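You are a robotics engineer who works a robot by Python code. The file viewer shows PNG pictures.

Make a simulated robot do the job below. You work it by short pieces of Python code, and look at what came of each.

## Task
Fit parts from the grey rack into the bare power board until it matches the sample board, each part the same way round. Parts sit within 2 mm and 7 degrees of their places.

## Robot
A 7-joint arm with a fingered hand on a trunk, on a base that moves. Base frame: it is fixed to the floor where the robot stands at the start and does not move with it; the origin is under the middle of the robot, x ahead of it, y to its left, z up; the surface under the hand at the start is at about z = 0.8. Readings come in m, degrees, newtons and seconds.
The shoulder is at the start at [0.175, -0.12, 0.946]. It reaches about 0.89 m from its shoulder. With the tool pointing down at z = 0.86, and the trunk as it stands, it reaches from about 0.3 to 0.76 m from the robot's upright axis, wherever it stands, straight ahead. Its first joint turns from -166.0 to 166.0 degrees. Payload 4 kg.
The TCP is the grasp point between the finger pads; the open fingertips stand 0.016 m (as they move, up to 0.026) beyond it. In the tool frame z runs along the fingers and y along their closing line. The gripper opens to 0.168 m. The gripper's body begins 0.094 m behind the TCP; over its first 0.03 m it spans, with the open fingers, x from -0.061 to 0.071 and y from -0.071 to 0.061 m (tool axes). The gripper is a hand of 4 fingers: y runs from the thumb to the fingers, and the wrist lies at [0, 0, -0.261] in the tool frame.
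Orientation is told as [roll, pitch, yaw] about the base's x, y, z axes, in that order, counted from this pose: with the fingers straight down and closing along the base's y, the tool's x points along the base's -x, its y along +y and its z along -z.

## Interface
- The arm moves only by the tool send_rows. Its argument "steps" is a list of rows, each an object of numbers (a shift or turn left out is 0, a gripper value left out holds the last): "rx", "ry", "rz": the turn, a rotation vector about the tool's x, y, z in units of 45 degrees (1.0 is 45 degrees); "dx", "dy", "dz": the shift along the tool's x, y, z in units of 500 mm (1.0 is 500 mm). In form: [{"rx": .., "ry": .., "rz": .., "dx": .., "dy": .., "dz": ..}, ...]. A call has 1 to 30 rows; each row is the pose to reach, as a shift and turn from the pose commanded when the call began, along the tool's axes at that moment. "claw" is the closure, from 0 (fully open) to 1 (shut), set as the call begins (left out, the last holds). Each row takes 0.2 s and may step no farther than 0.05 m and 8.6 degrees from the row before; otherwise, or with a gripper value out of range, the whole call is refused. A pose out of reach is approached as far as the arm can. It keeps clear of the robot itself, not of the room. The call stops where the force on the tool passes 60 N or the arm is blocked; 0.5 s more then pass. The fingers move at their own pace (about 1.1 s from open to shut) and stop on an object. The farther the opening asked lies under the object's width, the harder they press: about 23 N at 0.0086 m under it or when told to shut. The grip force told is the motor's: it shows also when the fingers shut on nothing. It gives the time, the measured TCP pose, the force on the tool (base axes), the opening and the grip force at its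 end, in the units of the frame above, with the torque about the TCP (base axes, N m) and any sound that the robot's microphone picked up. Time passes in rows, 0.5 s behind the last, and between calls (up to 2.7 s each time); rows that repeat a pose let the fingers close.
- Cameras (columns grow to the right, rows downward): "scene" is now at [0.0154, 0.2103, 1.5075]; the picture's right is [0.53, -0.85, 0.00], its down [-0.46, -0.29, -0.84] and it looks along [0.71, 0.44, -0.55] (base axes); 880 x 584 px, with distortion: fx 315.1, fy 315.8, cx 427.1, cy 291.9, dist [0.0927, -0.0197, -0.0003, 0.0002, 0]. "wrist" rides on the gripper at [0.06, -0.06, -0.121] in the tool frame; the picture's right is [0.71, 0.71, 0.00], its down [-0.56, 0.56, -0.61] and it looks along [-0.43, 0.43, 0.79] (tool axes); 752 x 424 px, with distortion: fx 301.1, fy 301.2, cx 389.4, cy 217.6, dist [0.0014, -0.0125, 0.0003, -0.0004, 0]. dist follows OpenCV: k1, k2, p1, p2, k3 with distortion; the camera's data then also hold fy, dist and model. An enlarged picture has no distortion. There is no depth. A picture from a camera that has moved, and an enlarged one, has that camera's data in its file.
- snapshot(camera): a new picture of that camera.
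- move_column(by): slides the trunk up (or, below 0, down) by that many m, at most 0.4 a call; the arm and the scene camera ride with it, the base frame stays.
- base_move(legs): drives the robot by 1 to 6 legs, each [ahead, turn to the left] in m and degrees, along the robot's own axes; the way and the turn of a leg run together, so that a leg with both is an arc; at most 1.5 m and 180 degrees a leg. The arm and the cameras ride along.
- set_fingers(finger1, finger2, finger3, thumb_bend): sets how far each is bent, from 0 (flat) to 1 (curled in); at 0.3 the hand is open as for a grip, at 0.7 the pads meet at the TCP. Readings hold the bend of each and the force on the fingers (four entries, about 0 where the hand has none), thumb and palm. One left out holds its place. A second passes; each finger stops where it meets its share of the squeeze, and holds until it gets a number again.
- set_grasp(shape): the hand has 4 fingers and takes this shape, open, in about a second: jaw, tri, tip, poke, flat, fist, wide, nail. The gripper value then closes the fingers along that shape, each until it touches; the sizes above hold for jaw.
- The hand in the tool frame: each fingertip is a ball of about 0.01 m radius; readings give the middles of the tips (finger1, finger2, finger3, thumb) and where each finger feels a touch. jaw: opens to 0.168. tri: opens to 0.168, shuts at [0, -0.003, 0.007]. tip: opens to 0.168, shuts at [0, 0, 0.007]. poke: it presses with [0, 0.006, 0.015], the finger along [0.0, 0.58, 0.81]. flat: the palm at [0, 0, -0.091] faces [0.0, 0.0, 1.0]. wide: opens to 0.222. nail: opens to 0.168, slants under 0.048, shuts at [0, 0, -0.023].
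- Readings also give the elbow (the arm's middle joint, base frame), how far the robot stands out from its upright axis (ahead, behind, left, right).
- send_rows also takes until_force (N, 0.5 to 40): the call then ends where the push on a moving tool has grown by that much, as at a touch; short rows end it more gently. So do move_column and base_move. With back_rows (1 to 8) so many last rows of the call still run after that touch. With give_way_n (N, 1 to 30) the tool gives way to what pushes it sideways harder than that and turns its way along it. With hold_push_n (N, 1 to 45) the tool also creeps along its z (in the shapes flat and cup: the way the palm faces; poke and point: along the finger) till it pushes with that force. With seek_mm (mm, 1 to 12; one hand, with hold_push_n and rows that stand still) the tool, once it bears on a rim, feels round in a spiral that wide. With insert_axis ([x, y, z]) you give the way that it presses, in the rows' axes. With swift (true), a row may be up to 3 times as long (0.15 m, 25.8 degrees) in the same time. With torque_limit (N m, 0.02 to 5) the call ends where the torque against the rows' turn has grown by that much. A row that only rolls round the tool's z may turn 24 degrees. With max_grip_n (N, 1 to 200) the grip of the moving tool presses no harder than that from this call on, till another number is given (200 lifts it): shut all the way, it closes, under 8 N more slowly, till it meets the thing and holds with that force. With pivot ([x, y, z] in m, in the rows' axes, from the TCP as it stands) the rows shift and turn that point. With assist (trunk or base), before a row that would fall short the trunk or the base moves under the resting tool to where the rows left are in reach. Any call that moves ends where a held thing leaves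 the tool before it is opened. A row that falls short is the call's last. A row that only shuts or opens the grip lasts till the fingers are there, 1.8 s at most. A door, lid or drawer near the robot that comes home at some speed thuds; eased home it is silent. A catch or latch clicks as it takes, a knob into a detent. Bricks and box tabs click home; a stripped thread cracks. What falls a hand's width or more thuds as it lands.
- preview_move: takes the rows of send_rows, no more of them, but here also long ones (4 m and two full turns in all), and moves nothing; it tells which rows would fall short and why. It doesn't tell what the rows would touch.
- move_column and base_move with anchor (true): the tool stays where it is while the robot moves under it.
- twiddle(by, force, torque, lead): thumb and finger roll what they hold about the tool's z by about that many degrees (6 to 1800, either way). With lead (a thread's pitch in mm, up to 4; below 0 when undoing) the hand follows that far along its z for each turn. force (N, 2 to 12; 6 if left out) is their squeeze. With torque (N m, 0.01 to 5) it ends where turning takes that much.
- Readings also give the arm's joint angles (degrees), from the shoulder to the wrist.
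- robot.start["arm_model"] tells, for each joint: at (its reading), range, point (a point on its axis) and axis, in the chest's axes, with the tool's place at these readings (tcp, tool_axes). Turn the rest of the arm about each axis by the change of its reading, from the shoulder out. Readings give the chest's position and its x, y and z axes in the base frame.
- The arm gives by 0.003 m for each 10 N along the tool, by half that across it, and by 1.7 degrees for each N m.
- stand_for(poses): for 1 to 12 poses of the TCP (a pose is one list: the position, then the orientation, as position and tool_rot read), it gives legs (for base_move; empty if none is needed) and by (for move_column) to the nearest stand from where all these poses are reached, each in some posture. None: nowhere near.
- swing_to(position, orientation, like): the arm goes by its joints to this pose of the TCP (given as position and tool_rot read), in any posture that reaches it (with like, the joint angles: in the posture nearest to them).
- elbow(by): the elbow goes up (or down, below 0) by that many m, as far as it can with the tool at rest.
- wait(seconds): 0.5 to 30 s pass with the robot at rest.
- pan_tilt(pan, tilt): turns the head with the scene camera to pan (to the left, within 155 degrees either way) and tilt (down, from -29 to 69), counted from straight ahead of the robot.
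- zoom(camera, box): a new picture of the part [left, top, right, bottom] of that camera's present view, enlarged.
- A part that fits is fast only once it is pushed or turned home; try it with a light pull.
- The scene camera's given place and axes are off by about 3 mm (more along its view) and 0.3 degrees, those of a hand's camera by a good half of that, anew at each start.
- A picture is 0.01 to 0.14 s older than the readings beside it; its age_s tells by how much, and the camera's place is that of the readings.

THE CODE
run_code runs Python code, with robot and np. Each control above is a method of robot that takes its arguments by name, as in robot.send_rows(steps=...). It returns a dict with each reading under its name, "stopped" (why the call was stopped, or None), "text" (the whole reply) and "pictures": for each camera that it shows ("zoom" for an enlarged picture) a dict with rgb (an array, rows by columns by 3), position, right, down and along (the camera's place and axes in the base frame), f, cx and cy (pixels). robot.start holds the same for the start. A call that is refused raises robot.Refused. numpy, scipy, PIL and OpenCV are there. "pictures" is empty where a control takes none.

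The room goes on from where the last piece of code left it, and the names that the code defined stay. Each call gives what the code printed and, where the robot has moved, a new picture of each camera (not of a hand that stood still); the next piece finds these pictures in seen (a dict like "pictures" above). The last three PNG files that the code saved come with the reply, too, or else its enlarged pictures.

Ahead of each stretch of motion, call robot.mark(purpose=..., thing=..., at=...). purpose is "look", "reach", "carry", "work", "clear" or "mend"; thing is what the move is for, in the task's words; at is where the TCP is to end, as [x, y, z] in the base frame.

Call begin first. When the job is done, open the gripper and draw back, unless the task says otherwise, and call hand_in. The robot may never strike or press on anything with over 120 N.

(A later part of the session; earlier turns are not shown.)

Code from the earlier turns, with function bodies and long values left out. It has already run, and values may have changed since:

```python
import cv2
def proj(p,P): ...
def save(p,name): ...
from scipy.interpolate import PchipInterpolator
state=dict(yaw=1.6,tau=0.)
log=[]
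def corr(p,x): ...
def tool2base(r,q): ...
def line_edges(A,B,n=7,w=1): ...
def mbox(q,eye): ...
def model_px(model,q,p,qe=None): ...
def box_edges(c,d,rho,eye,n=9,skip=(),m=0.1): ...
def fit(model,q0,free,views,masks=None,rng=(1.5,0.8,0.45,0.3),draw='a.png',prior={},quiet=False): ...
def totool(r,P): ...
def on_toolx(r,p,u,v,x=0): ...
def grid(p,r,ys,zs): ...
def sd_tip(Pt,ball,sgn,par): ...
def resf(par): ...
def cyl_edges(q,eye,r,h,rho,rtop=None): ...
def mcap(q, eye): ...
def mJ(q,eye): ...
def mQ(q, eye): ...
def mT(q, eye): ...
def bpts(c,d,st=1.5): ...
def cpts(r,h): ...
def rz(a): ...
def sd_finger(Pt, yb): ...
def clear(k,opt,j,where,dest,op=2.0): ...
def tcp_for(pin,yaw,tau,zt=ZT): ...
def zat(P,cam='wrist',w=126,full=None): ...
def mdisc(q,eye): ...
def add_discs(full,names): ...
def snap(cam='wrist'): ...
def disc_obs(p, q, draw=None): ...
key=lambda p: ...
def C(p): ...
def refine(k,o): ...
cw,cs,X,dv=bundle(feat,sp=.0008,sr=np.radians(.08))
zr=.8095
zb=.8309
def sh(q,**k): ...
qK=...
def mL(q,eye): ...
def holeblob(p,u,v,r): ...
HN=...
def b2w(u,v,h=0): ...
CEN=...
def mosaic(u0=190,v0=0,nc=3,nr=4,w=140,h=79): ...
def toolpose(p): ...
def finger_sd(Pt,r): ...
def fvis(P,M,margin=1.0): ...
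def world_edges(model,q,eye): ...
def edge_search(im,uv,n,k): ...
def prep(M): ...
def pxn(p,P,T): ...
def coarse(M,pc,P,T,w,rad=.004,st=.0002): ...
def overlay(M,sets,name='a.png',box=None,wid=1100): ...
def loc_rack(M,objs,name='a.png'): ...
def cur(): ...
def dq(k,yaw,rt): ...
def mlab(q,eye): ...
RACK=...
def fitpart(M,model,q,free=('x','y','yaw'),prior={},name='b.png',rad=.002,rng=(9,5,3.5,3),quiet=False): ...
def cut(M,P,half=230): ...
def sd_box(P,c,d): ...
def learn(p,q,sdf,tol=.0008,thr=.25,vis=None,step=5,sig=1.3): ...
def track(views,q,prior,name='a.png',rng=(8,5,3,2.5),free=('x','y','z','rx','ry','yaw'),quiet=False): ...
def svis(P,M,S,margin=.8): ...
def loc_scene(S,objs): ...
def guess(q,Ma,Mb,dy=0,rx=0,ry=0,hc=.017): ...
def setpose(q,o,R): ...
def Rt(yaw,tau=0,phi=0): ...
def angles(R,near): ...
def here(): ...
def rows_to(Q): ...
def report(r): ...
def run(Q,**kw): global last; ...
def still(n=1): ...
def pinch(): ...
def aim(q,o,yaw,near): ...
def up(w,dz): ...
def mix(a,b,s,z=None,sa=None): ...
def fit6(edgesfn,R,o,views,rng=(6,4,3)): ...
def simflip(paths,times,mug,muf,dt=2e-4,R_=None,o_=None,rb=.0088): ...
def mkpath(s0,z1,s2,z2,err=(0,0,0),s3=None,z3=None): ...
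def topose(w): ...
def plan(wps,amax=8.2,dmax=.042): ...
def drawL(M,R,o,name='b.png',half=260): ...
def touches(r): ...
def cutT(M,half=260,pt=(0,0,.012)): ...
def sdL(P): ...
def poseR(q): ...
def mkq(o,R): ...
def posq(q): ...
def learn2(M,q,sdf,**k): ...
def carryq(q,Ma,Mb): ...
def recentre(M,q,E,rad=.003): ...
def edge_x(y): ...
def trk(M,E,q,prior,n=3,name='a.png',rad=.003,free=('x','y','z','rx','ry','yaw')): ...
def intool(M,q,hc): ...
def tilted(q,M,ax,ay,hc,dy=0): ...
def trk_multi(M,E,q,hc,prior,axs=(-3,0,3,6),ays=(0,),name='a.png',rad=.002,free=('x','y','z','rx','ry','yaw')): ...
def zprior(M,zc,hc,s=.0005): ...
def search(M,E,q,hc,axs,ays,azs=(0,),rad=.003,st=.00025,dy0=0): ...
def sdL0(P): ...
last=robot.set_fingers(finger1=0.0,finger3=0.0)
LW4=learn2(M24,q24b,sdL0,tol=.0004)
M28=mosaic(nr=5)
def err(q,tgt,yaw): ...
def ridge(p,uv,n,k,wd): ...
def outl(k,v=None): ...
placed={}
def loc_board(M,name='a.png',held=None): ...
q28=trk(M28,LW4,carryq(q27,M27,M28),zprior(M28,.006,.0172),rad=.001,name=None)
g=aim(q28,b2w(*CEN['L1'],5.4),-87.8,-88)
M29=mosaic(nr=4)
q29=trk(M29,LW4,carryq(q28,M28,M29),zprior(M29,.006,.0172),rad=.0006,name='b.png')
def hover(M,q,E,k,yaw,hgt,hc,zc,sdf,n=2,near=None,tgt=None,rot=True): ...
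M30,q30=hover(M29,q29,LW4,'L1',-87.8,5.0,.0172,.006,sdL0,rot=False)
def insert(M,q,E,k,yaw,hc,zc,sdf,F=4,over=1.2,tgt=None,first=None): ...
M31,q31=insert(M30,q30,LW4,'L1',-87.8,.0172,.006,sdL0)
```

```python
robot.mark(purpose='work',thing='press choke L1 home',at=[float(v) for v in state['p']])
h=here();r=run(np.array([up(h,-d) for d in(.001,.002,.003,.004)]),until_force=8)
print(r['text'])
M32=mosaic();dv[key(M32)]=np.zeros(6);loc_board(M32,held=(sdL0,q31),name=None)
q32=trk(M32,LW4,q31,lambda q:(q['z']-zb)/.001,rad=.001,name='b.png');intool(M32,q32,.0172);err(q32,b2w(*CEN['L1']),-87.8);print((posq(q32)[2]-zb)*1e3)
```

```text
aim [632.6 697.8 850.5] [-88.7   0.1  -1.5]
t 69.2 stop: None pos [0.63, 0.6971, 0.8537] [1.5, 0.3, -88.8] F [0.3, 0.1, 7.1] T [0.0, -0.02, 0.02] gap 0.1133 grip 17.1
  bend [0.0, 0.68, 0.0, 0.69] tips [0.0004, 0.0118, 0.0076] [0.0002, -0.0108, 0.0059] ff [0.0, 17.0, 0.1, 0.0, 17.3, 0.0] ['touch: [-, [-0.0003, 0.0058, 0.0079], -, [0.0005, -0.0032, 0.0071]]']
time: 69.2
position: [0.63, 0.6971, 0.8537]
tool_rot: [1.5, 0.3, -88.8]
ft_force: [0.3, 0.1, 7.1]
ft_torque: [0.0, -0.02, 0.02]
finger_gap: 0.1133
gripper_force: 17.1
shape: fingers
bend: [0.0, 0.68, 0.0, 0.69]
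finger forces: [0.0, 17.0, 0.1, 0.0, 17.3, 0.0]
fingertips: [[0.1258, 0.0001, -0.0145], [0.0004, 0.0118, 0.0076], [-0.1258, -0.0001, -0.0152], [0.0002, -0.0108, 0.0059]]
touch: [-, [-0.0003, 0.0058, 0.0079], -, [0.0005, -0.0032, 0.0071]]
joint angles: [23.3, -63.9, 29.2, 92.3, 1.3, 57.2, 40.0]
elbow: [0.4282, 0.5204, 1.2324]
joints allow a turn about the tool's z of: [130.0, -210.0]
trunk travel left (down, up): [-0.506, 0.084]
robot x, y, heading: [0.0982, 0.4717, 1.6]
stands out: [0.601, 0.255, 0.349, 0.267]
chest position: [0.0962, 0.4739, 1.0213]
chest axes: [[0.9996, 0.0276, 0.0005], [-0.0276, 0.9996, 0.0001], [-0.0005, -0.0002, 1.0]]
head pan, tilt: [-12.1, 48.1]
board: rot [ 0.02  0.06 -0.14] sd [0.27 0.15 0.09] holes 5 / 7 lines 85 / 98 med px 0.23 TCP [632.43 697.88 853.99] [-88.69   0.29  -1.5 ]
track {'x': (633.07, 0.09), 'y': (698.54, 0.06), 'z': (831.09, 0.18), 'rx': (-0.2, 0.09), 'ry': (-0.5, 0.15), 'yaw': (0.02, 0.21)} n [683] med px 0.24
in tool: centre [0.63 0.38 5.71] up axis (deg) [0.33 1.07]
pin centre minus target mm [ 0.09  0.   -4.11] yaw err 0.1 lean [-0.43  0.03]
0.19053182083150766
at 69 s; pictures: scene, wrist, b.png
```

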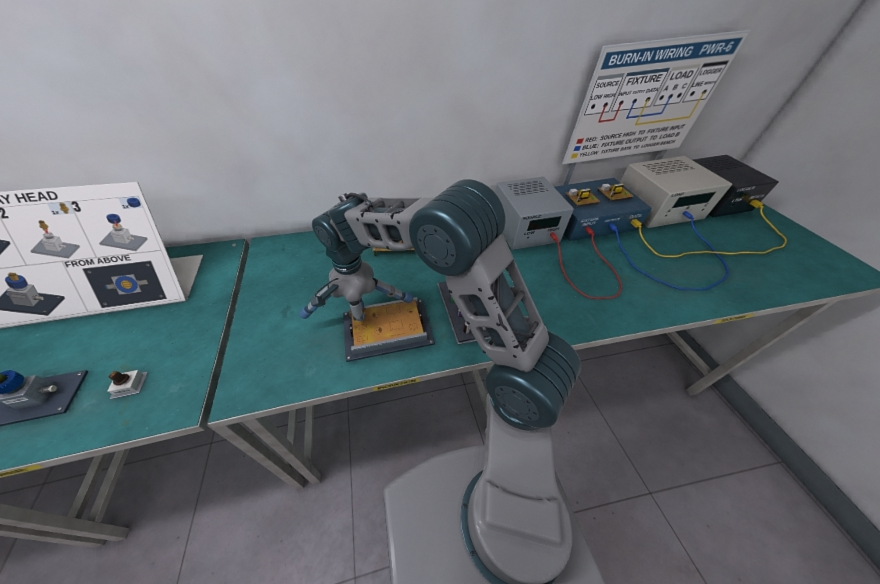

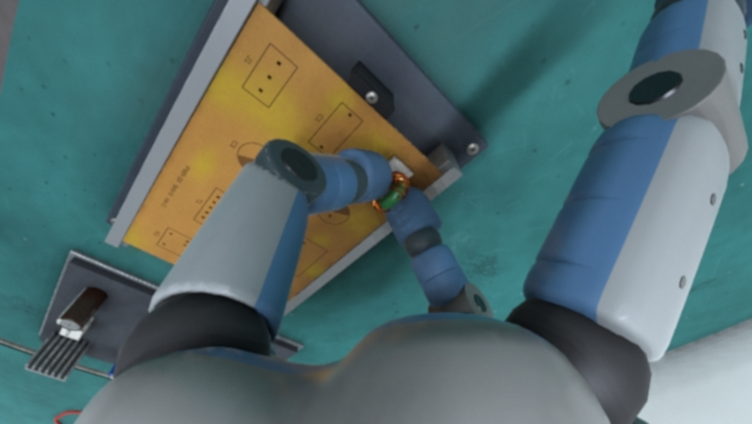

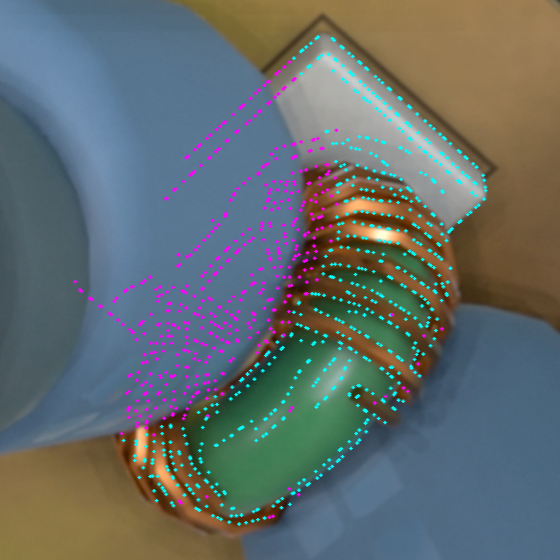

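```python
placed['L1']=(sdL0,dict(x=b2w(*CEN['L1'])[0],y=b2w(*CEN['L1'])[1],z=zb,yaw=-87.8));RACK.pop('L1')
state['p'][2]-=.0033
def pickpose(q,hb,yaw,tau=0,off=(0,0,0),ybias=.0004):
    R=Rt(yaw,tau,0);c=np.array([q['x'],q['y'],zr+hb])+np.array(off);return np.r_[c-R@[0,ybias,.0068],yaw,tau,0]
gK=pickpose(qK,.0143,-87.8);h=here()
robot.mark(purpose='clear',thing='choke L1',at=[float(v) for v in up(h,.04)[:3]])
r=run(plan([(up(h,.0045),2),(up(h,.036),3)]),claw=0.865)
robot.mark(purpose='reach',thing='relay K1',at=[float(v) for v in gK[:3]])
h=here();g=up(gK,.024)
Q=plan([(mix(h,g,.5,.892),5),(mix(h,g,.97,.874),5),(g,3)])
r=run(np.vstack([Q,[g]]))
M33=mosaic();loc_rack(M33,RACK.values())
S33=zat(b2w(*CEN['L1'],10),cam='scene',w=50);save(S33,'b.png')
```

```text
rows 5 max step mm 14.4 deg 0.0
aim [632.4 697.9 886.7] [-88.7   0.1  -1.5]
t 70.7 stop: None pos [0.6297, 0.6974, 0.8873] [1.3, 0.3, -88.9] F [0.3, 0.7, 0.2] T [-0.01, -0.03, -0.01] gap 0.024 grip 0.1
  bend [0.05, 0.65, 0.04, 0.64] tips [-0.0003, 0.0209, 0.0067] [0.0006, -0.0215, 0.0067] ff [0.0, 0.0, 0.1, 0.1, 0.0, 0.1] []
rows 14 max step mm 40.2 deg 0.2
aim [551.2 381.3 854.6] [-87.8   0.    0. ]
t 74.0 stop: None pos [0.5499, 0.3805, 0.8537] [0.3, 0.1, -88.2] F [-0.3, -0.8, 0.4] T [0.01, -0.02, 0.01] gap 0.024 grip 0.1
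  bend [0.05, 0.65, 0.04, 0.64] tips [-0.0003, 0.0209, 0.0067] [0.0006, -0.0215, 0.0067] ff [0.1, 0.1, 0.0, 0.1, 0.0, 0.0] []
located: shift [1.35 0.03 0.25] rot [ 0.02  0.   -0.08] sd [0.12 0.14 0.11] n 192 med px 0.26 TCP [550.27 381.13 855.  ]
at 74 s; pictures: scene, wrist, a.png, b.png
```

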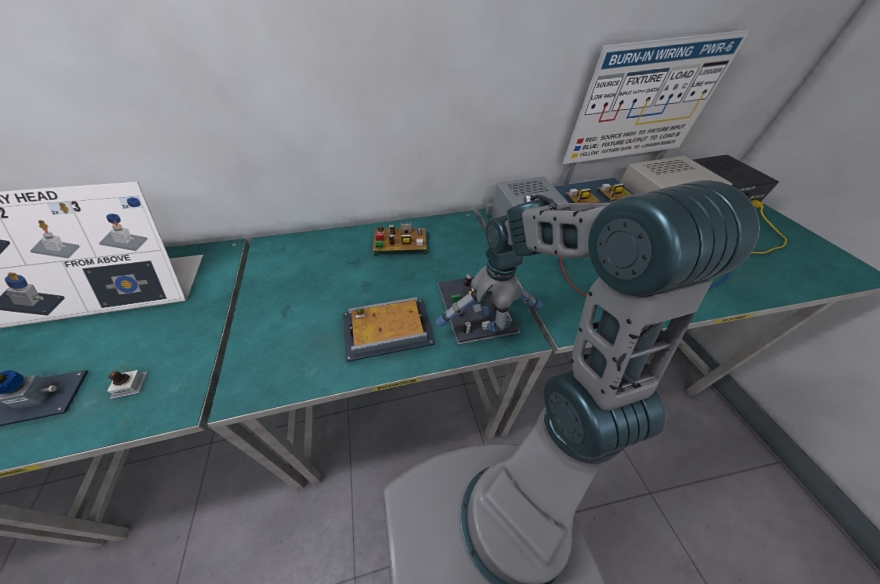

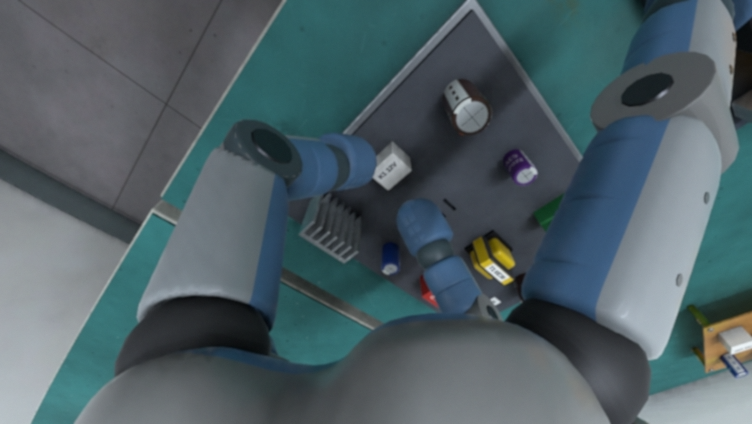

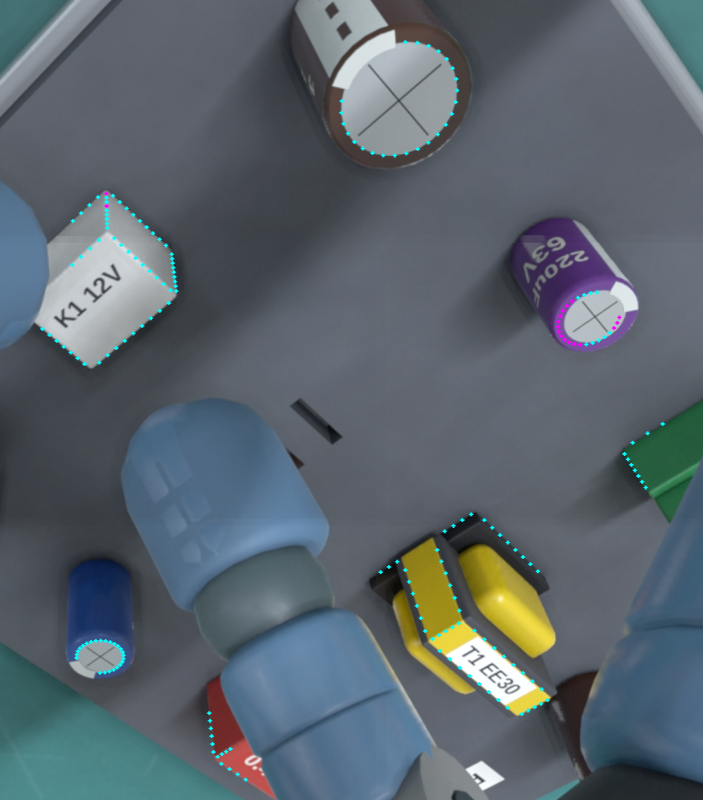

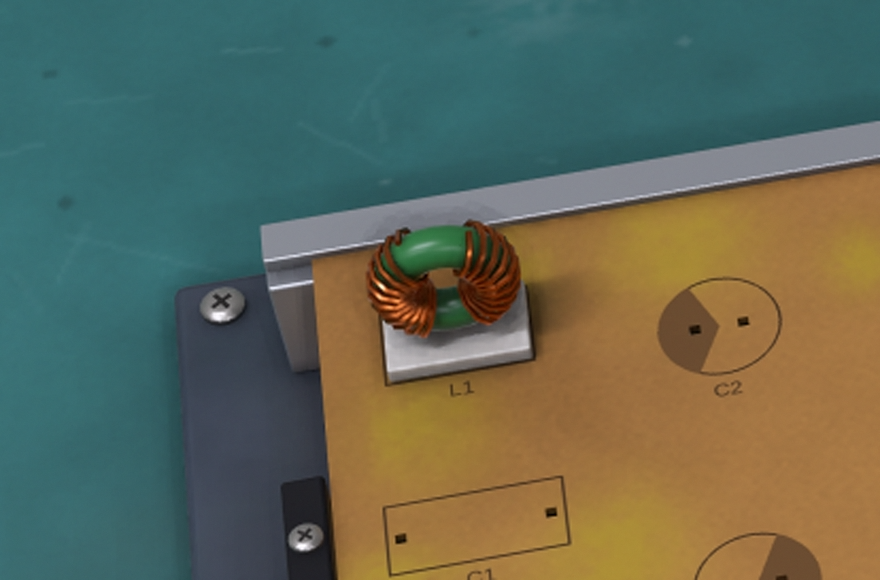

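```python
for k in('P','B','C4'):
    q_=fitpart(M33,*RACK[k],free=('x','y'),name=None,quiet=True);print(k,((posq(q_)-posq(RACK[k][1]))*1e3).round(2))
def sdK(P): return sd_box(P,[0,0,.00765],[.0154,.019,.0153])
r=run(plan([(up(gK,.016),2),(gK,4)]),until_force=2.5)
M34=mosaic();loc_rack(M34,[v for k,v in RACK.items() if k!='P'])
qK34=fitpart(M34,mbox,qK,rad=.001);intool(M34,qK34,.0143);print('pinch height',(pinch()[2]-zr)*1e3)
```

```text
P [0.28 0.85 0.  ]
B [-0.01  0.    0.  ]
C4 [0.03 0.06 0.  ]
rows 6 max step mm 5.2 deg 0.0
aim [551.2 381.3 830.6] [-87.8   0.    0. ]
t 75.6 stop: None pos [0.5497, 0.3805, 0.8296] [0.1, 0.0, -88.2] F [-0.1, -0.1, 0.9] T [0.0, 0.01, 0.0] gap 0.024 grip 0.1
  bend [0.05, 0.65, 0.04, 0.64] tips [-0.0003, 0.0209, 0.0067] [0.0006, -0.0215, 0.0067] ff [0.0, 0.0, 0.0, 0.1, 0.0, 0.0] []
located: shift [ 0.9  -0.42 -0.45] rot [-0.08  0.01 -0.07] sd [0.12 0.13 0.09] n 147 med px 0.24 TCP [550.61 380.97 829.85]
part {'x': (551.6, 0.03), 'y': (381.29, 0.02), 'yaw': (2.3, 0.24)} n 79 med px 0.26
in tool: centre [0.28 0.98 5.54] up axis (deg) [0.04 0.13]
pinch height 13.65325626417524
at 76 s; pictures: scene, wrist, a.png, b.png
```

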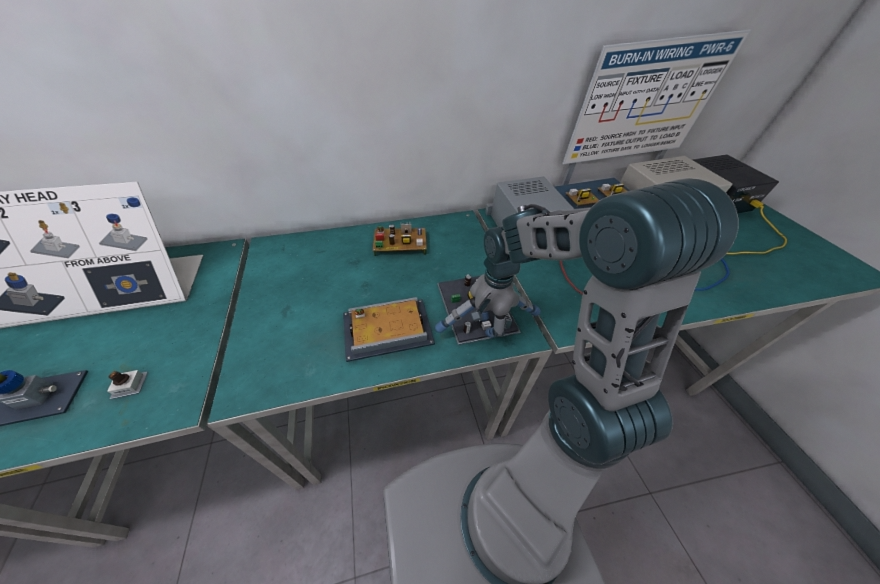

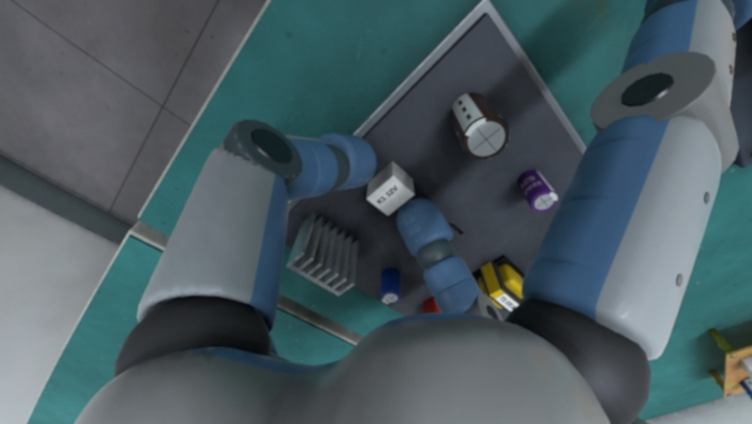

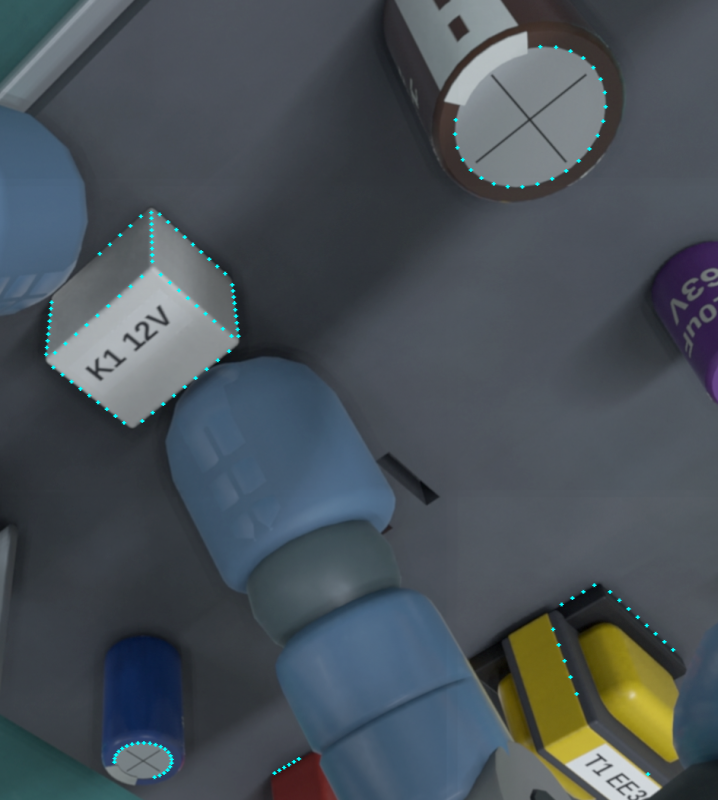

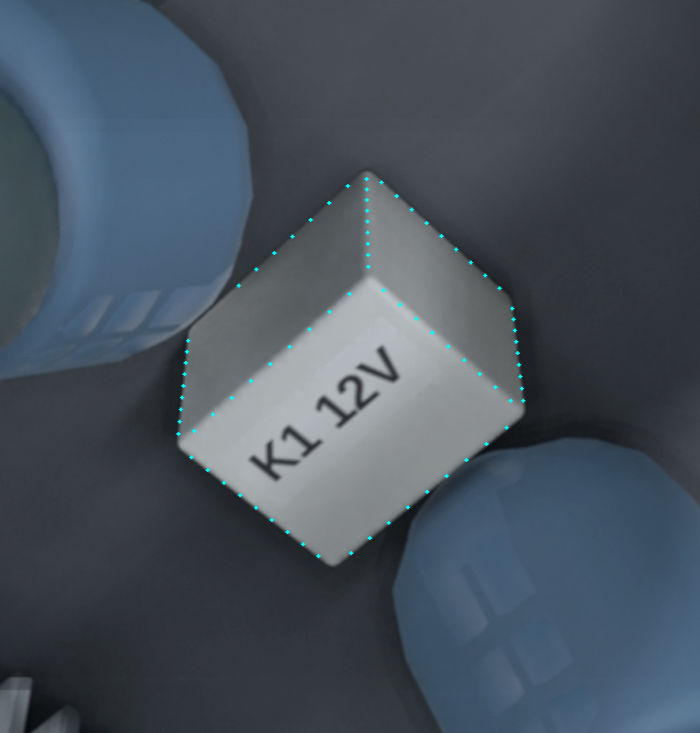

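```python
def grip():
    global last
    r=run(still(1),claw=1.0,max_grip_n=15)
    if r['gripper_force']<12: r=run(still(1))
    last=robot.set_fingers(finger1=0.0,finger3=0.0);log.append(last);report(last)
LK=learn2(M34,qK34,sdK,tol=.0004,thr=.2)
grip()
M35=mosaic();loc_rack(M35,[v for k,v in RACK.items() if k not in('P','K1')],name=None)
qK35=trk(M35,LK,carryq(qK34,M34,M35),zprior(M35,.005,.0143),rad=.0015,name='b.png');intool(M35,qK35,.0143);print(posq(qK35)*1e3)
```

```text
aim [550.6 381.  829.9] [-87.8   0.    0. ]
t 76.9 stop: None pos [0.5499, 0.3806, 0.8297] [0.1, 0.0, -88.2] F [0.7, 0.4, 0.1] T [0.01, -0.03, 0.01] gap 0.0126 grip 15.1
  bend [0.13, 0.68, 0.13, 0.67] tips [-0.0004, 0.0149, 0.0059] [0.0004, -0.0136, 0.0058] ff [0.0, 14.6, 0.0, 0.0, 14.3, 0.1] ['mean force: [0.53, -0.06, 0.41]', 'touch: [-, [0.0006, 0.0081, 0.0061], -, [0.0001, -0.007, 0.007]]']
t 77.9 stop: None pos [0.5497, 0.3806, 0.8297] [0.1, 0.0, -88.2] F [-0.7, -0.1, -0.7] T [0.01, -0.02, 0.02] gap 0.1129 grip 13.5
  bend [0.03, 0.68, 0.0, 0.67] tips [-0.0009, 0.0143, 0.0054] [0.0004, -0.0136, 0.0058] ff [0.1, 13.5, 0.0, 0.0, 13.4, 0.0] ['mean force: [0.37, -0.25, 0.03]', 'touch: [-, [-0.0009, 0.0083, 0.0062], -, [-0.0001, -0.0075, 0.0057]]']
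located: shift [ 1.01 -0.43 -0.27] rot [-0.02  0.   -0.09] sd [0.13 0.14 0.14] n 75 med px 0.23 TCP [550.57 381.12 830.07]
track {'x': (550.7, 0.14), 'y': (381.34, 0.08), 'z': (810.87, 0.18), 'rx': (0.17, 0.15), 'ry': (-0.74, 0.37), 'yaw': (-0.02, 0.21)} n [275] med px 0.01
in tool: centre [ 0.17 -0.05  4.89] up axis (deg) [-0.11 -0.61]
[550.6957 381.3411 810.8732]
at 78 s; pictures: scene, wrist, b.png
```

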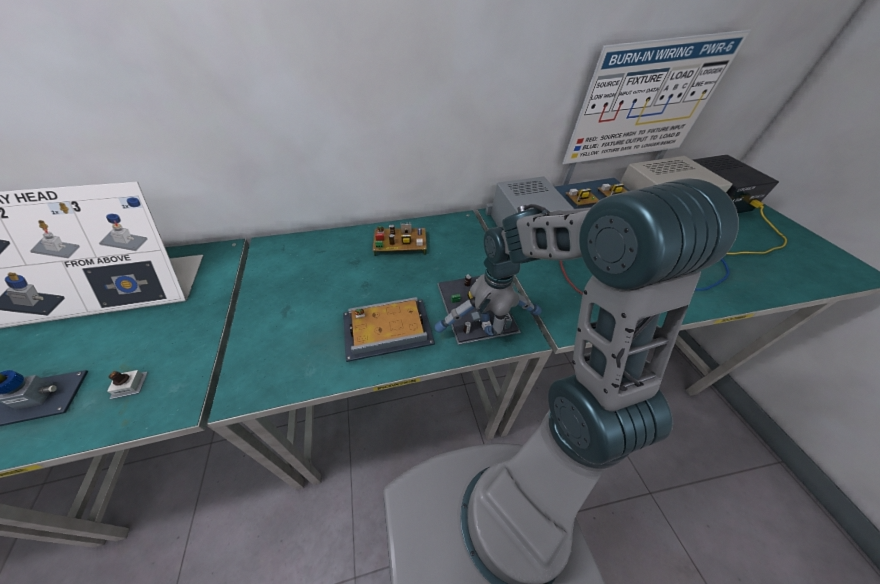

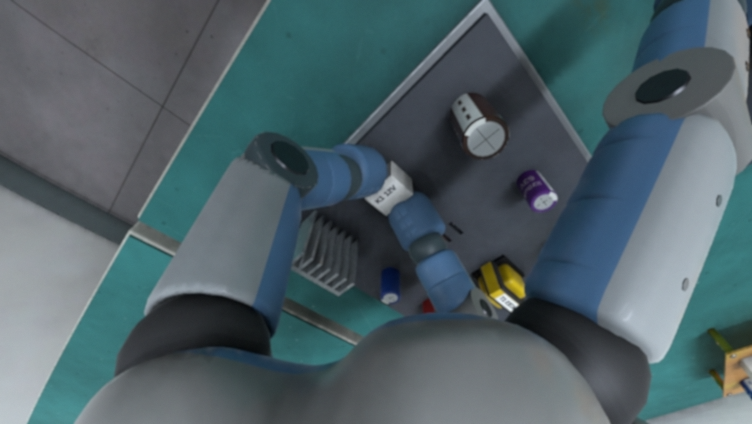

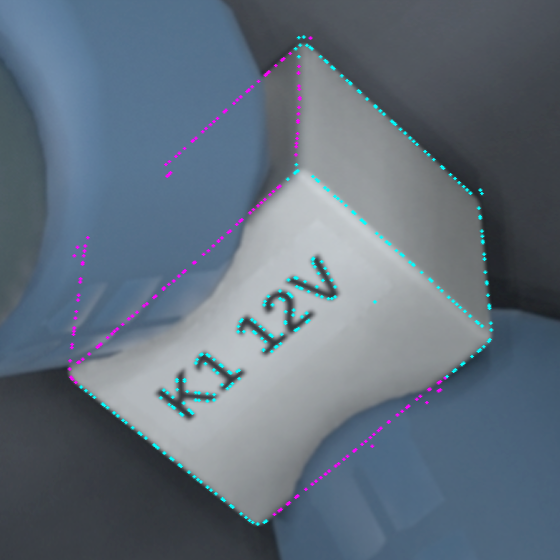

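```python
robot.mark(purpose='carry',thing='relay K1',at=[0.573,0.568,0.851])
h=here();r=run(plan([(up(h,.005),2),(up(h,.016),2)]))
M36=mosaic();loc_rack(M36,[v for k,v in RACK.items() if k not in('P','K1')],name=None)
qK36=trk(M36,LK,carryq(qK35,M35,M36),zprior(M36,.005,.0143),rad=.001,name='b.png');intool(M36,qK36,.0143)
g=aim(qK36,b2w(*CEN['K1'],10),182.2,92);h=here();print(g)
Q=plan([(mix(h,g,.03,.882,.07),3),(mix(h,g,.5,.893,.5),10),(mix(h,g,.99,.872,.97),11),(g,3)])
print(robot.preview_move(steps=rows_to(Q))['text'])
```

```text
rows 4 max step mm 6.4 deg 0.0
aim [550.6 381.1 846.1] [-87.8   0.    0. ]
t 79.2 stop: None pos [0.5489, 0.3807, 0.8454] [0.2, 0.0, -88.2] F [-0.4, -0.1, 0.4] T [0.0, 0.02, -0.01] gap 0.1111 grip 13.1
  bend [0.05, 0.68, 0.0, 0.67] tips [-0.0009, 0.0143, 0.0054] [0.0004, -0.0136, 0.0058] ff [0.0, 13.4, 0.0, 0.0, 13.4, 0.1] ['touch: [-, [-0.0002, 0.0082, 0.0063], -, [0.001, -0.0062, 0.0056]]']
located: shift [ 0.56  1.   -0.07] rot [0.05 0.01 0.01] sd [0.14 0.25 0.19] n 106 med px 0.27 TCP [549.63 380.9  846.06]
track {'x': (549.74, 0.15), 'y': (381.13, 0.08), 'z': (826.93, 0.19), 'rx': (-0.01, 0.15), 'ry': (-0.08, 0.38), 'yaw': (-0.03, 0.22)} n [272] med px 0.01
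in tool: centre [ 0.22 -0.11  4.83] up axis (deg) [-0.1  -0.69]
[ 0.5728  0.5683  0.86   92.1464 -0.0418  0.8479]
rows 31 max step mm 14.5 deg 8.2
Traceback (most recent call last):
  File "code77", line 7, in <module>
    print(robot.preview_move(steps=rows_to(Q))['text'])
          ~~~~~~~~~~~~~~~~~~^^^^^^^^^^^^^^^^^^
Refused: the rows must be a list of 1 to 30 entries
at 79 s; pictures: scene, wrist, b.png
```

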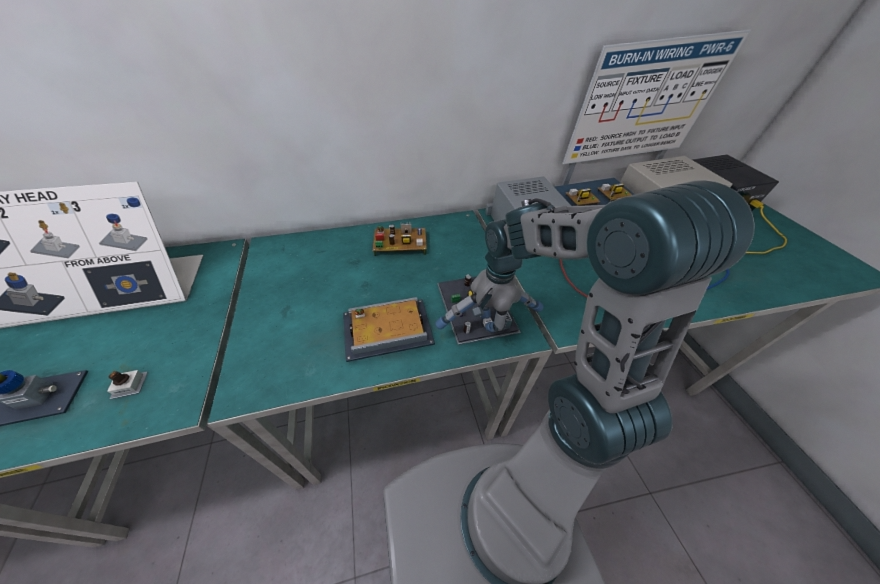

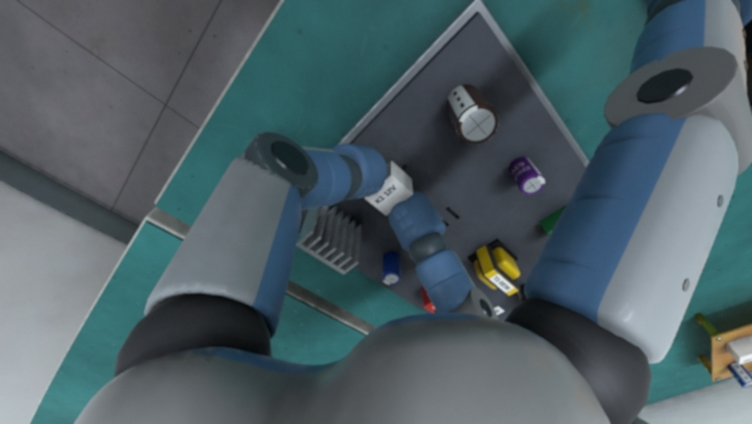

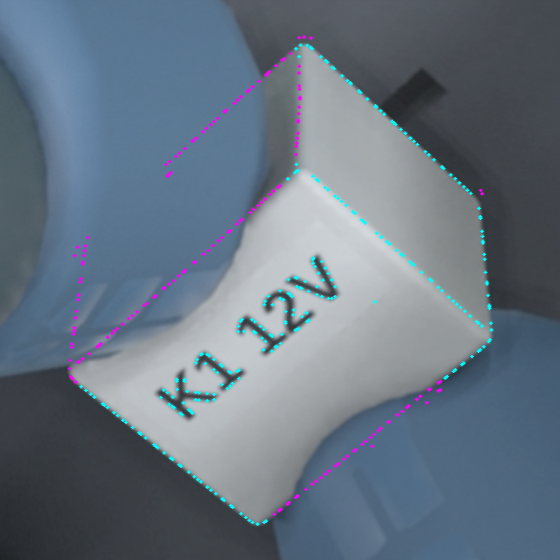

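```python
def trap(n,i0,i1,ramp=2):
    t=np.arange(1,n+1)-.5;v=np.clip(np.minimum(t-i0,i1-t)/ramp,0,1);return np.cumsum(v)/v.sum()
def path(g,wps,n,i0=0,i1=None,settle=1):
    """wps: (row, share of the way, z); the turn runs from row i0 to i1"""
    h=here();T=[0]+[w[0] for w in wps]+[n];K=np.array([h[:3]]+[np.r_[(h+(g-h)*w[1])[:2],w[2]] for w in wps]+[g[:3]])
    P=PchipInterpolator(np.r_[-1,T,n+1],np.vstack([K[0],K,K[-1]]))(np.arange(1,n+1));A=h[3:]+(g-h)[3:]*trap(n,i0,i1 or n)[:,None]
    Q=np.vstack([np.c_[P,A]]+[g]*settle);d=np.diff(np.vstack([h,Q]),axis=0);print('rows',len(Q),'step mm',(np.linalg.norm(d[:,:3],axis=1).max()*1e3).round(1),'deg',np.linalg.norm(d[:,3:],axis=1).max().round(1));return Q
Q=path(g,[(3,.02,.880),(13,.55,.890),(22,.99,.872)],26,1,25)
t=robot.preview_move(steps=rows_to(Q))['text'];print(t)
if t.startswith('every'):
    r=run(Q);print(r['joint angles'])
    M37=mosaic();dv[key(M37)]=np.zeros(6);loc_board(M37,held=(sdK,carryq(qK36,M36,M37)))
    qK37=trk(M37,LK,carryq(qK36,M36,M37),zprior(M37,.0049,.0143),rad=.001,name='b.png');intool(M37,qK37,.0143);err(qK37,b2w(*CEN['K1']),182.2)
```

```text
rows 27 step mm 15.9 deg 8.2
every row is in reach
fingertips at the last pose, as now bent (base frame): [[0.577, 0.445, 0.872], [0.559, 0.568, 0.853], [0.569, 0.694, 0.875], [0.587, 0.569, 0.854]]
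aim [572.8 568.3 860. ] [92.1 -0.   0.8]
t 84.6 stop: None pos [0.5731, 0.5696, 0.8596] [-0.9, 0.0, 91.8] F [0.3, 0.1, -0.1] T [-0.01, -0.03, -0.02] gap 0.1111 grip 13.4
  bend [0.05, 0.68, 0.0, 0.67] tips [-0.0009, 0.0143, 0.0054] [0.0004, -0.0136, 0.0058] ff [0.0, 13.4, 0.1, 0.1, 13.3, 0.0] ['touch: [-, [-0.0006, 0.0074, 0.0059], -, [0.0004, -0.008, 0.0059]]']
[46.6, -80.7, 17.3, 109.4, 0.8, 52.7, -146.8]
board: rot [-0.01  0.02 -0.26] sd [0.2  0.19 0.12] holes 5 / 8 lines 50 / 62 med px 0.23 TCP [573.94 567.46 859.2 ] [91.97  0.02  0.82]
track {'x': (574.03, 0.16), 'y': (567.29, 0.09), 'z': (839.72, 0.2), 'rx': (-0.6, 0.16), 'ry': (-0.0, 0.41), 'yaw': (-0.25, 0.23)} n [268] med px 0.24
in tool: centre [-0.01  0.02  5.18] up axis (deg) [-0.7  -0.71]
pin centre minus target mm [ 1.08 -0.9   4.52] yaw err -0.11 lean [-0.14  0.72]
at 85 s; pictures: scene, wrist, a.png, b.png
```

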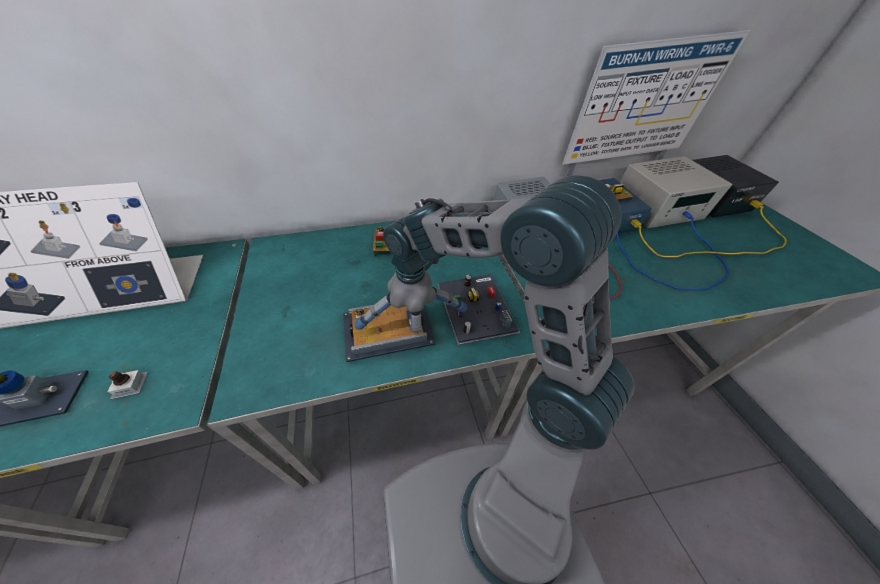

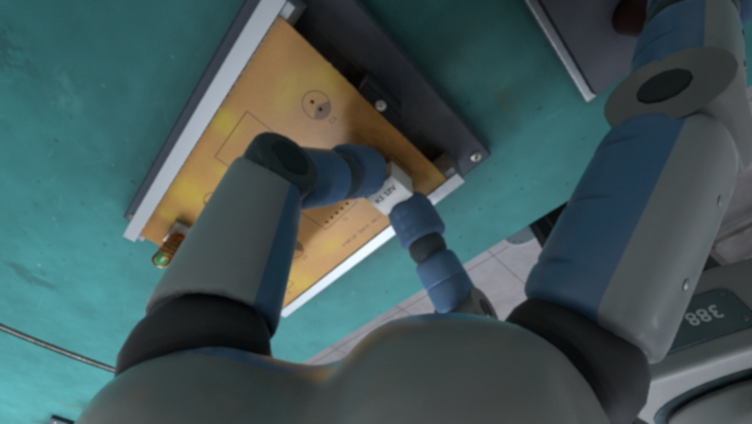

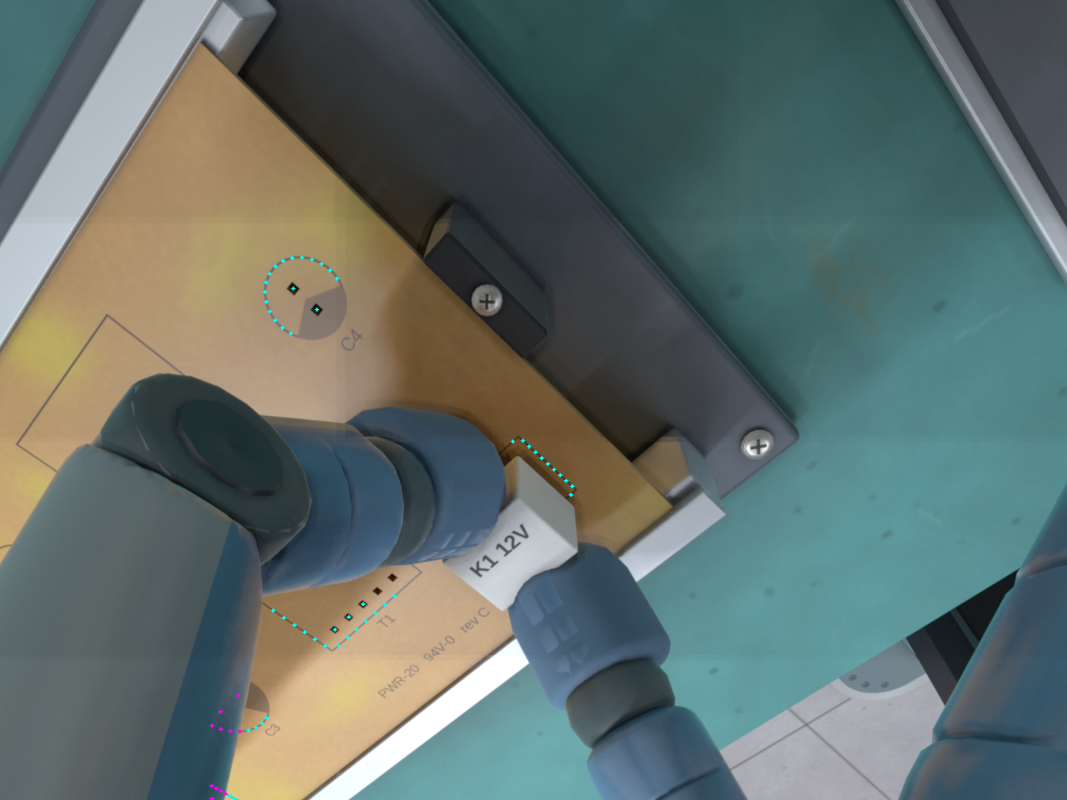

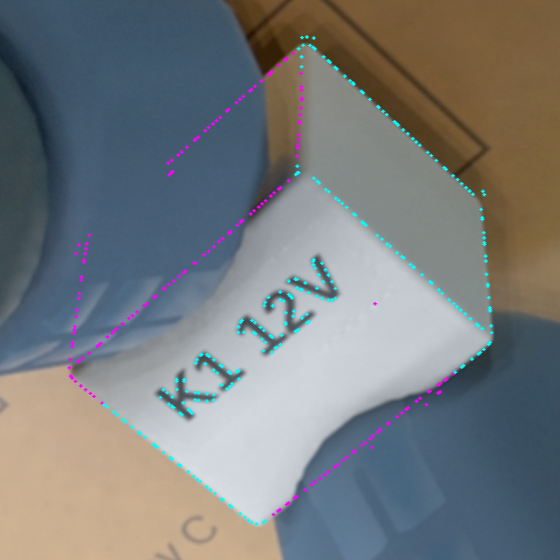

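```python
def held(M,E,qref,Mref,hc,name='b.png'):
    """pose of the held part: the pose measured at the rack, refined sideways only"""
    q0=carryq(qref,Mref,M);q=trk(M,E,q0,lambda q:0*q['x'],rad=0,name=name,free=('x','y'),n=2);print('  moved in hand',((posq(q)-posq(q0))*1e3).round(2));return q
def relocate(E,qref,Mref,hc,sdf,k,yaw,tgt=None,name=None):
    M=mosaic();dv[key(M)]=np.zeros(6);loc_board(M,held=(sdf,carryq(qref,Mref,M)),name=name)
    q=held(M,E,qref,Mref,hc);err(q,b2w(*(tgt or CEN[k])),yaw);print('  body over board',round((posq(q)[2]-zb)*1e3,2));return M,q
def lower(q,k,yaw,hgt,tgt=None,rot=True,n=3):
    g=aim(q,b2w(*(tgt or CEN[k]),hgt),yaw,state['a'][0])
    if not rot: g=np.r_[state['p']+b2w(*(tgt or CEN[k]),hgt)-posq(q),state['a']]
    return run(np.vstack([plan([(g,n)]),[g]]))
def push(q,k,F=5,over=2.2,tgt=None,pl=.0043):
    T=b2w(*(tgt or CEN[k]));pin=posq(q)+poseR(q)@[0,0,-pl];e=T-pin;h=here()
    g0=h.copy();g0[:2]+=e[:2];g0[2]+=min(0,e[2]+.0005);g=g0.copy();g[2]=h[2]+e[2]-pl-over/1e3
    return run(np.vstack([[g0],[mix(g0,g,s) for s in np.linspace(0,1,7)[1:]]]),until_force=F)
q=held(M37,LK,qK36,M36,.0143);err(q,b2w(*CEN['K1']),182.2)
lower(q,'K1',182.2,5.6)
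M38,q38=relocate(LK,qK36,M36,.0143,sdK,'K1',182.2)
```

```text
track {'x': (574.2, 0.02), 'y': (567.24, 0.02)} n [271] med px 0.23
  moved in hand [0.03 0.03 0.  ]
pin centre minus target mm [ 1.24 -0.9   4.88] yaw err 0.14 lean [-0.14  0.12]
rows 3 max step mm 1.9 deg 0.1
aim [572.8 568.3 855.6] [92.  -0.2  0.7]
t 85.7 stop: None pos [0.5721, 0.5679, 0.8552] [-0.9, -0.1, 91.7] F [-0.6, 0.2, -0.1] T [-0.04, 0.0, 0.01] gap 0.1111 grip 13.6
  bend [0.05, 0.68, 0.0, 0.67] tips [-0.0009, 0.0143, 0.0054] [0.0004, -0.0136, 0.0058] ff [0.1, 13.3, 0.1, 0.0, 13.4, 0.0] ['touch: [-, [-0.0005, 0.0076, 0.0055], -, [-0.0001, -0.008, 0.0062]]']
board: rot [ 0.02  0.03 -0.15] sd [0.22 0.2  0.12] holes 5 / 7 lines 49 / 58 med px 0.06 TCP [572.71 567.91 856.45] [91.84 -0.01  0.84]
track {'x': (572.98, 0.02), 'y': (567.71, 0.02)} n [272] med px 0.24
  moved in hand [0.03 0.03 0.  ]
pin centre minus target mm [ 0.02 -0.43  2.12] yaw err 0.02 lean [-0.15  0.08]
  body over board 6.42
at 86 s; pictures: scene, wrist, b.png
```

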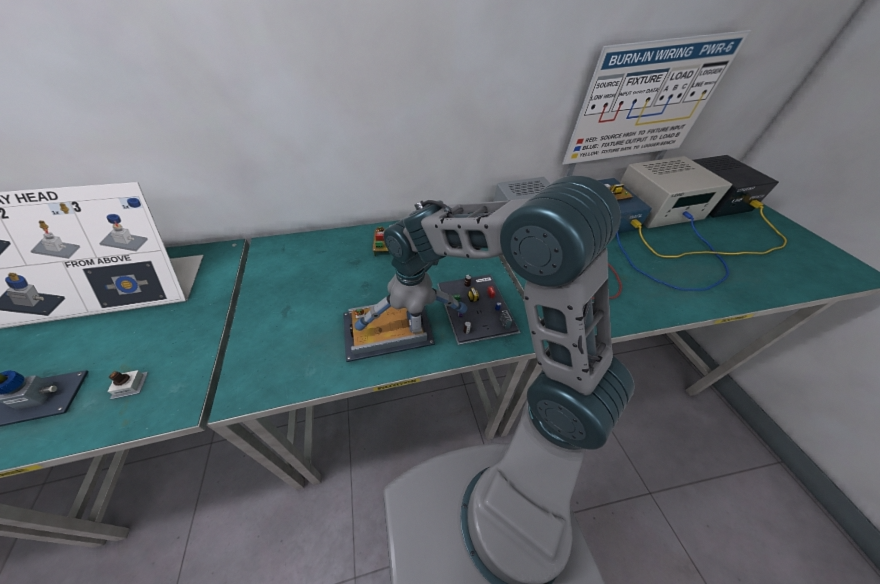

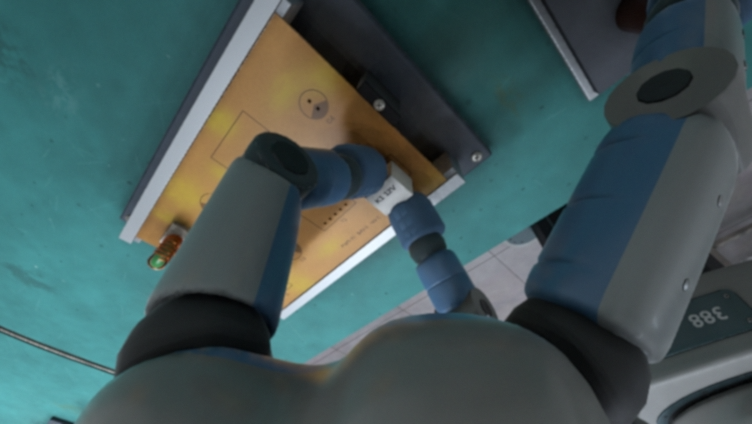

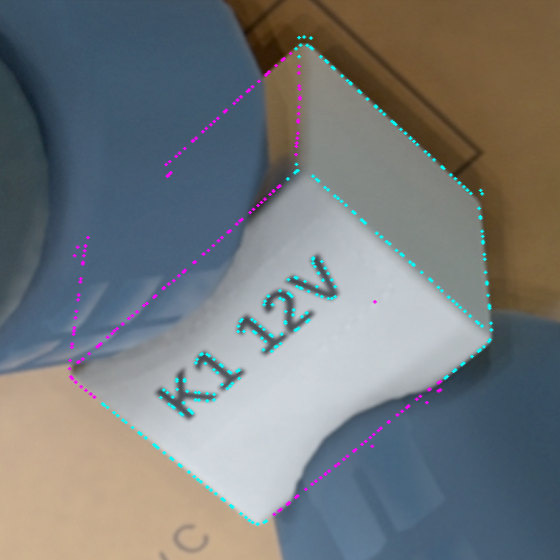

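```python
def loc_board(M,name='a.png',held=None,reset=True):
    kk=key(M);dv[kk]=np.zeros(6);H,Wd=M['rgb'].shape[:2];keys=[k for k in HN if k not in placed]
    c=M['rgb'].astype(np.float32);org=((c[...,0]>1.3*c[...,2])&(c[...,0]>=.97*c[...,1])&(c[...,1]>1.08*c[...,2])).astype(np.uint8)
    org=cv2.erode(cv2.morphologyEx(org,cv2.MORPH_CLOSE,cv2.getStructuringElement(cv2.MORPH_ELLIPSE,(27,27))),np.ones((13,13),np.uint8))>0
    def vis(P,col):
        uv=proj(C(M),P);ok=(uv[:,0]>30)&(uv[:,1]>30)&(uv[:,0]<Wd-30)&(uv[:,1]<H-30)
        if col: ok&=org[uv[:,1].astype(int).clip(0,H-1),uv[:,0].astype(int).clip(0,Wd-1)]
        e=C(M)['position'];d=e-P;d/=np.linalg.norm(d,axis=1)[:,None];G=P[:,None]+d[:,None]*np.arange(0,.075,.001)[None,:,None]
        for sdf,q in list(placed.values())+([held] if held else []): ok&=sdf((G-posq(q))@poseR(q)).min(1)>.001
        return ok
    P0=np.array([b2w(*h_) for k in keys for h_ in HN[k]]);L=[outl(k) for k in keys];PL0,TL0=np.vstack([l[0] for l in L]),np.vstack([l[1] for l in L])
    P=P0[vis(P0,1)];PL=PL0[vis(PL0,1)]
    g=np.log(c[...,0]+8);dog=cv2.GaussianBlur(g,(0,0),14)-cv2.GaussianBlur(g,(0,0),3.5);dl=cv2.GaussianBlur(g,(0,0),6)-cv2.GaussianBlur(g,(0,0),1.6)
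    PA=np.vstack([P,PL]);uv=proj(C(M),PA);jx=(proj(C(M),PA+[1e-3,0,0])-uv)*1e3;jy=(proj(C(M),PA+[0,1e-3,0])-uv)*1e3;best=(-9,0,0);nh=len(P)
    for dx in np.arange(-.0045,.0046,.00015):
        for dy in np.arange(-.0045,.0046,.00015):
            u=np.round(uv+jx*dx+jy*dy).astype(int);b_,a_=u[:,1].clip(0,H-1),u[:,0].clip(0,Wd-1);sc=(np.clip(dog[b_[:nh],a_[:nh]],0,.6)*org[b_[:nh],a_[:nh]]).sum()+2*(np.clip(dl[b_[nh:],a_[nh:]],0,.12)*org[b_[nh:],a_[nh:]]).sum()
            if sc>best[0]:best=(sc,dx,dy)
    A=np.array([M['right'],M['down'],M['along']]).T;dv[kk][:3]=-A.T@[best[1],best[2],0]
    for it in range(5):
        P=P0[vis(P0,1)];ok=vis(PL0,1);PL,TL=PL0[ok],TL0[ok];nh=len(P)
        uv=proj(C(M),P) if nh else np.zeros((0,2));rr=(1600/((P-M['position'])@M['along'])*.0014).astype(int) if nh else [];m=[holeblob(M,*a,int(r_)) for a,r_ in zip(uv,rr)]
        m=np.array([a if a is not None else (0,0) for a in m]).reshape(-1,2);ww=(np.linalg.norm(m-uv,axis=1)<(9,7,5,3,2.5)[it])&(dog[m[:,1].astype(int),m[:,0].astype(int)]>.15)
        ul,n=pxn(C(M),PL,TL);ml,wl=ridge(M,ul,n,(9,7,5,3,2)[it],4)
        def f(x):
            pc=corr(M,cw+x);return np.r_[((proj(pc,P)-m)*ww[:,None]).ravel()/.8 if nh else [],((proj(pc,PL)-ml)*n).sum(1)*wl/1.0]
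        x=dv[kk].copy();S_=np.r_[[.001]*3,[np.radians(.08)]*3];e=f(x);Jm=np.stack([(f(x+np.eye(6)[j]*1e-5)-e)/1e-5 for j in range(6)],1)
        for _ in range(8):
            e=f(x);wt=1/(1+(e/(3,2,1.5,1.2,1.2)[it])**2);Hm=Jm.T@(Jm*wt[:,None])+np.diag(1/S_**2);x=x-np.linalg.solve(Hm,Jm.T@(wt*e)+(x-dvm)/S_**2)
        dv[kk]=x
    cov=np.linalg.inv(Hm);o,R=toolpose(M);state['p']=o;ul=proj(C(M),PL);uv=proj(C(M),P) if nh else np.zeros((0,2));hist.append(x)
    tp=C(M)['position'];lev=A.T@(o+R[:,2]*.025-tp);Jt=A@np.c_[np.eye(3),-np.array([[0,-lev[2],lev[1]],[lev[2],0,-lev[0]],[-lev[1],lev[0],0]])]
    print('board: rot',np.degrees(x[3:]).round(2),'sd at part',(np.sqrt(np.diag(Jt@cov@Jt.T))*1e3).round(2),'holes',ww.sum(),'/',nh,'lines',wl.sum(),'/',len(wl),'med px',np.median(np.abs(((ul-ml)*n).sum(1)[wl])).round(2),'TCP',(o*1e3).round(2),angles(R,state['a'][0]).round(2))
    if name: overlay(M,[(np.vstack([uv[ww],ul[wl]]),(0,255,255)),(np.vstack([uv[~ww],ul[~wl],[[0,0]]]),(255,0,255))],name,box=[0,0,2100,1600])
dvm=np.zeros(6);hist=[]
for M_ in(M37,M38):
    loc_board(M_,held=(sdK,carryq(qK36,M36,M_)));q38=held(M_,LK,qK36,M36,.0143,name=None);err(q38,b2w(*CEN['K1']),182.2)
M38w=mosaic(u0=110,nc=3,nr=4);loc_board(M38w,held=(sdK,carryq(qK36,M36,M38)));q38=held(M38w,LK,qK36,M36,.0143,name=None);err(q38,b2w(*CEN['K1']),182.2)
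```

```text
board: rot [ 0.01  0.07 -0.21] sd at part [0.02 0.04 0.09] holes 7 / 7 lines 75 / 75 med px 0.24 TCP [573.98 567.45 859.33] [91.95  0.09  0.79]
track {'x': (574.22, 0.02), 'y': (567.21, 0.02)} n [271] med px 0.23
  moved in hand [0.04 0.03 0.  ]
pin centre minus target mm [ 1.26 -0.93  5.01] yaw err 0.13 lean [-0.1   0.19]
board: rot [ 0.05  0.04 -0.13] sd at part [0.02 0.04 0.09] holes 7 / 7 lines 74 / 74 med px 0.19 TCP [572.73 567.89 856.54] [91.83  0.02  0.86]
track {'x': (572.99, 0.02), 'y': (567.68, 0.02)} n [272] med px 0.24
  moved in hand [0.03 0.03 0.  ]
pin centre minus target mm [ 0.04 -0.47  2.22] yaw err 0.0 lean [-0.17  0.12]
board: rot [ 0.05  0.04 -0.13] sd at part [0.02 0.04 0.09] holes 7 / 7 lines 74 / 74 med px 0.22 TCP [572.72 567.89 856.54] [91.83  0.02  0.86]
track {'x': (572.99, 0.02), 'y': (567.68, 0.02)} n [272] med px 0.24
  moved in hand [0.04 0.03 0.  ]
pin centre minus target mm [ 0.04 -0.46  2.21] yaw err 0.01 lean [-0.17  0.12]
at 86 s; pictures: a.png
```

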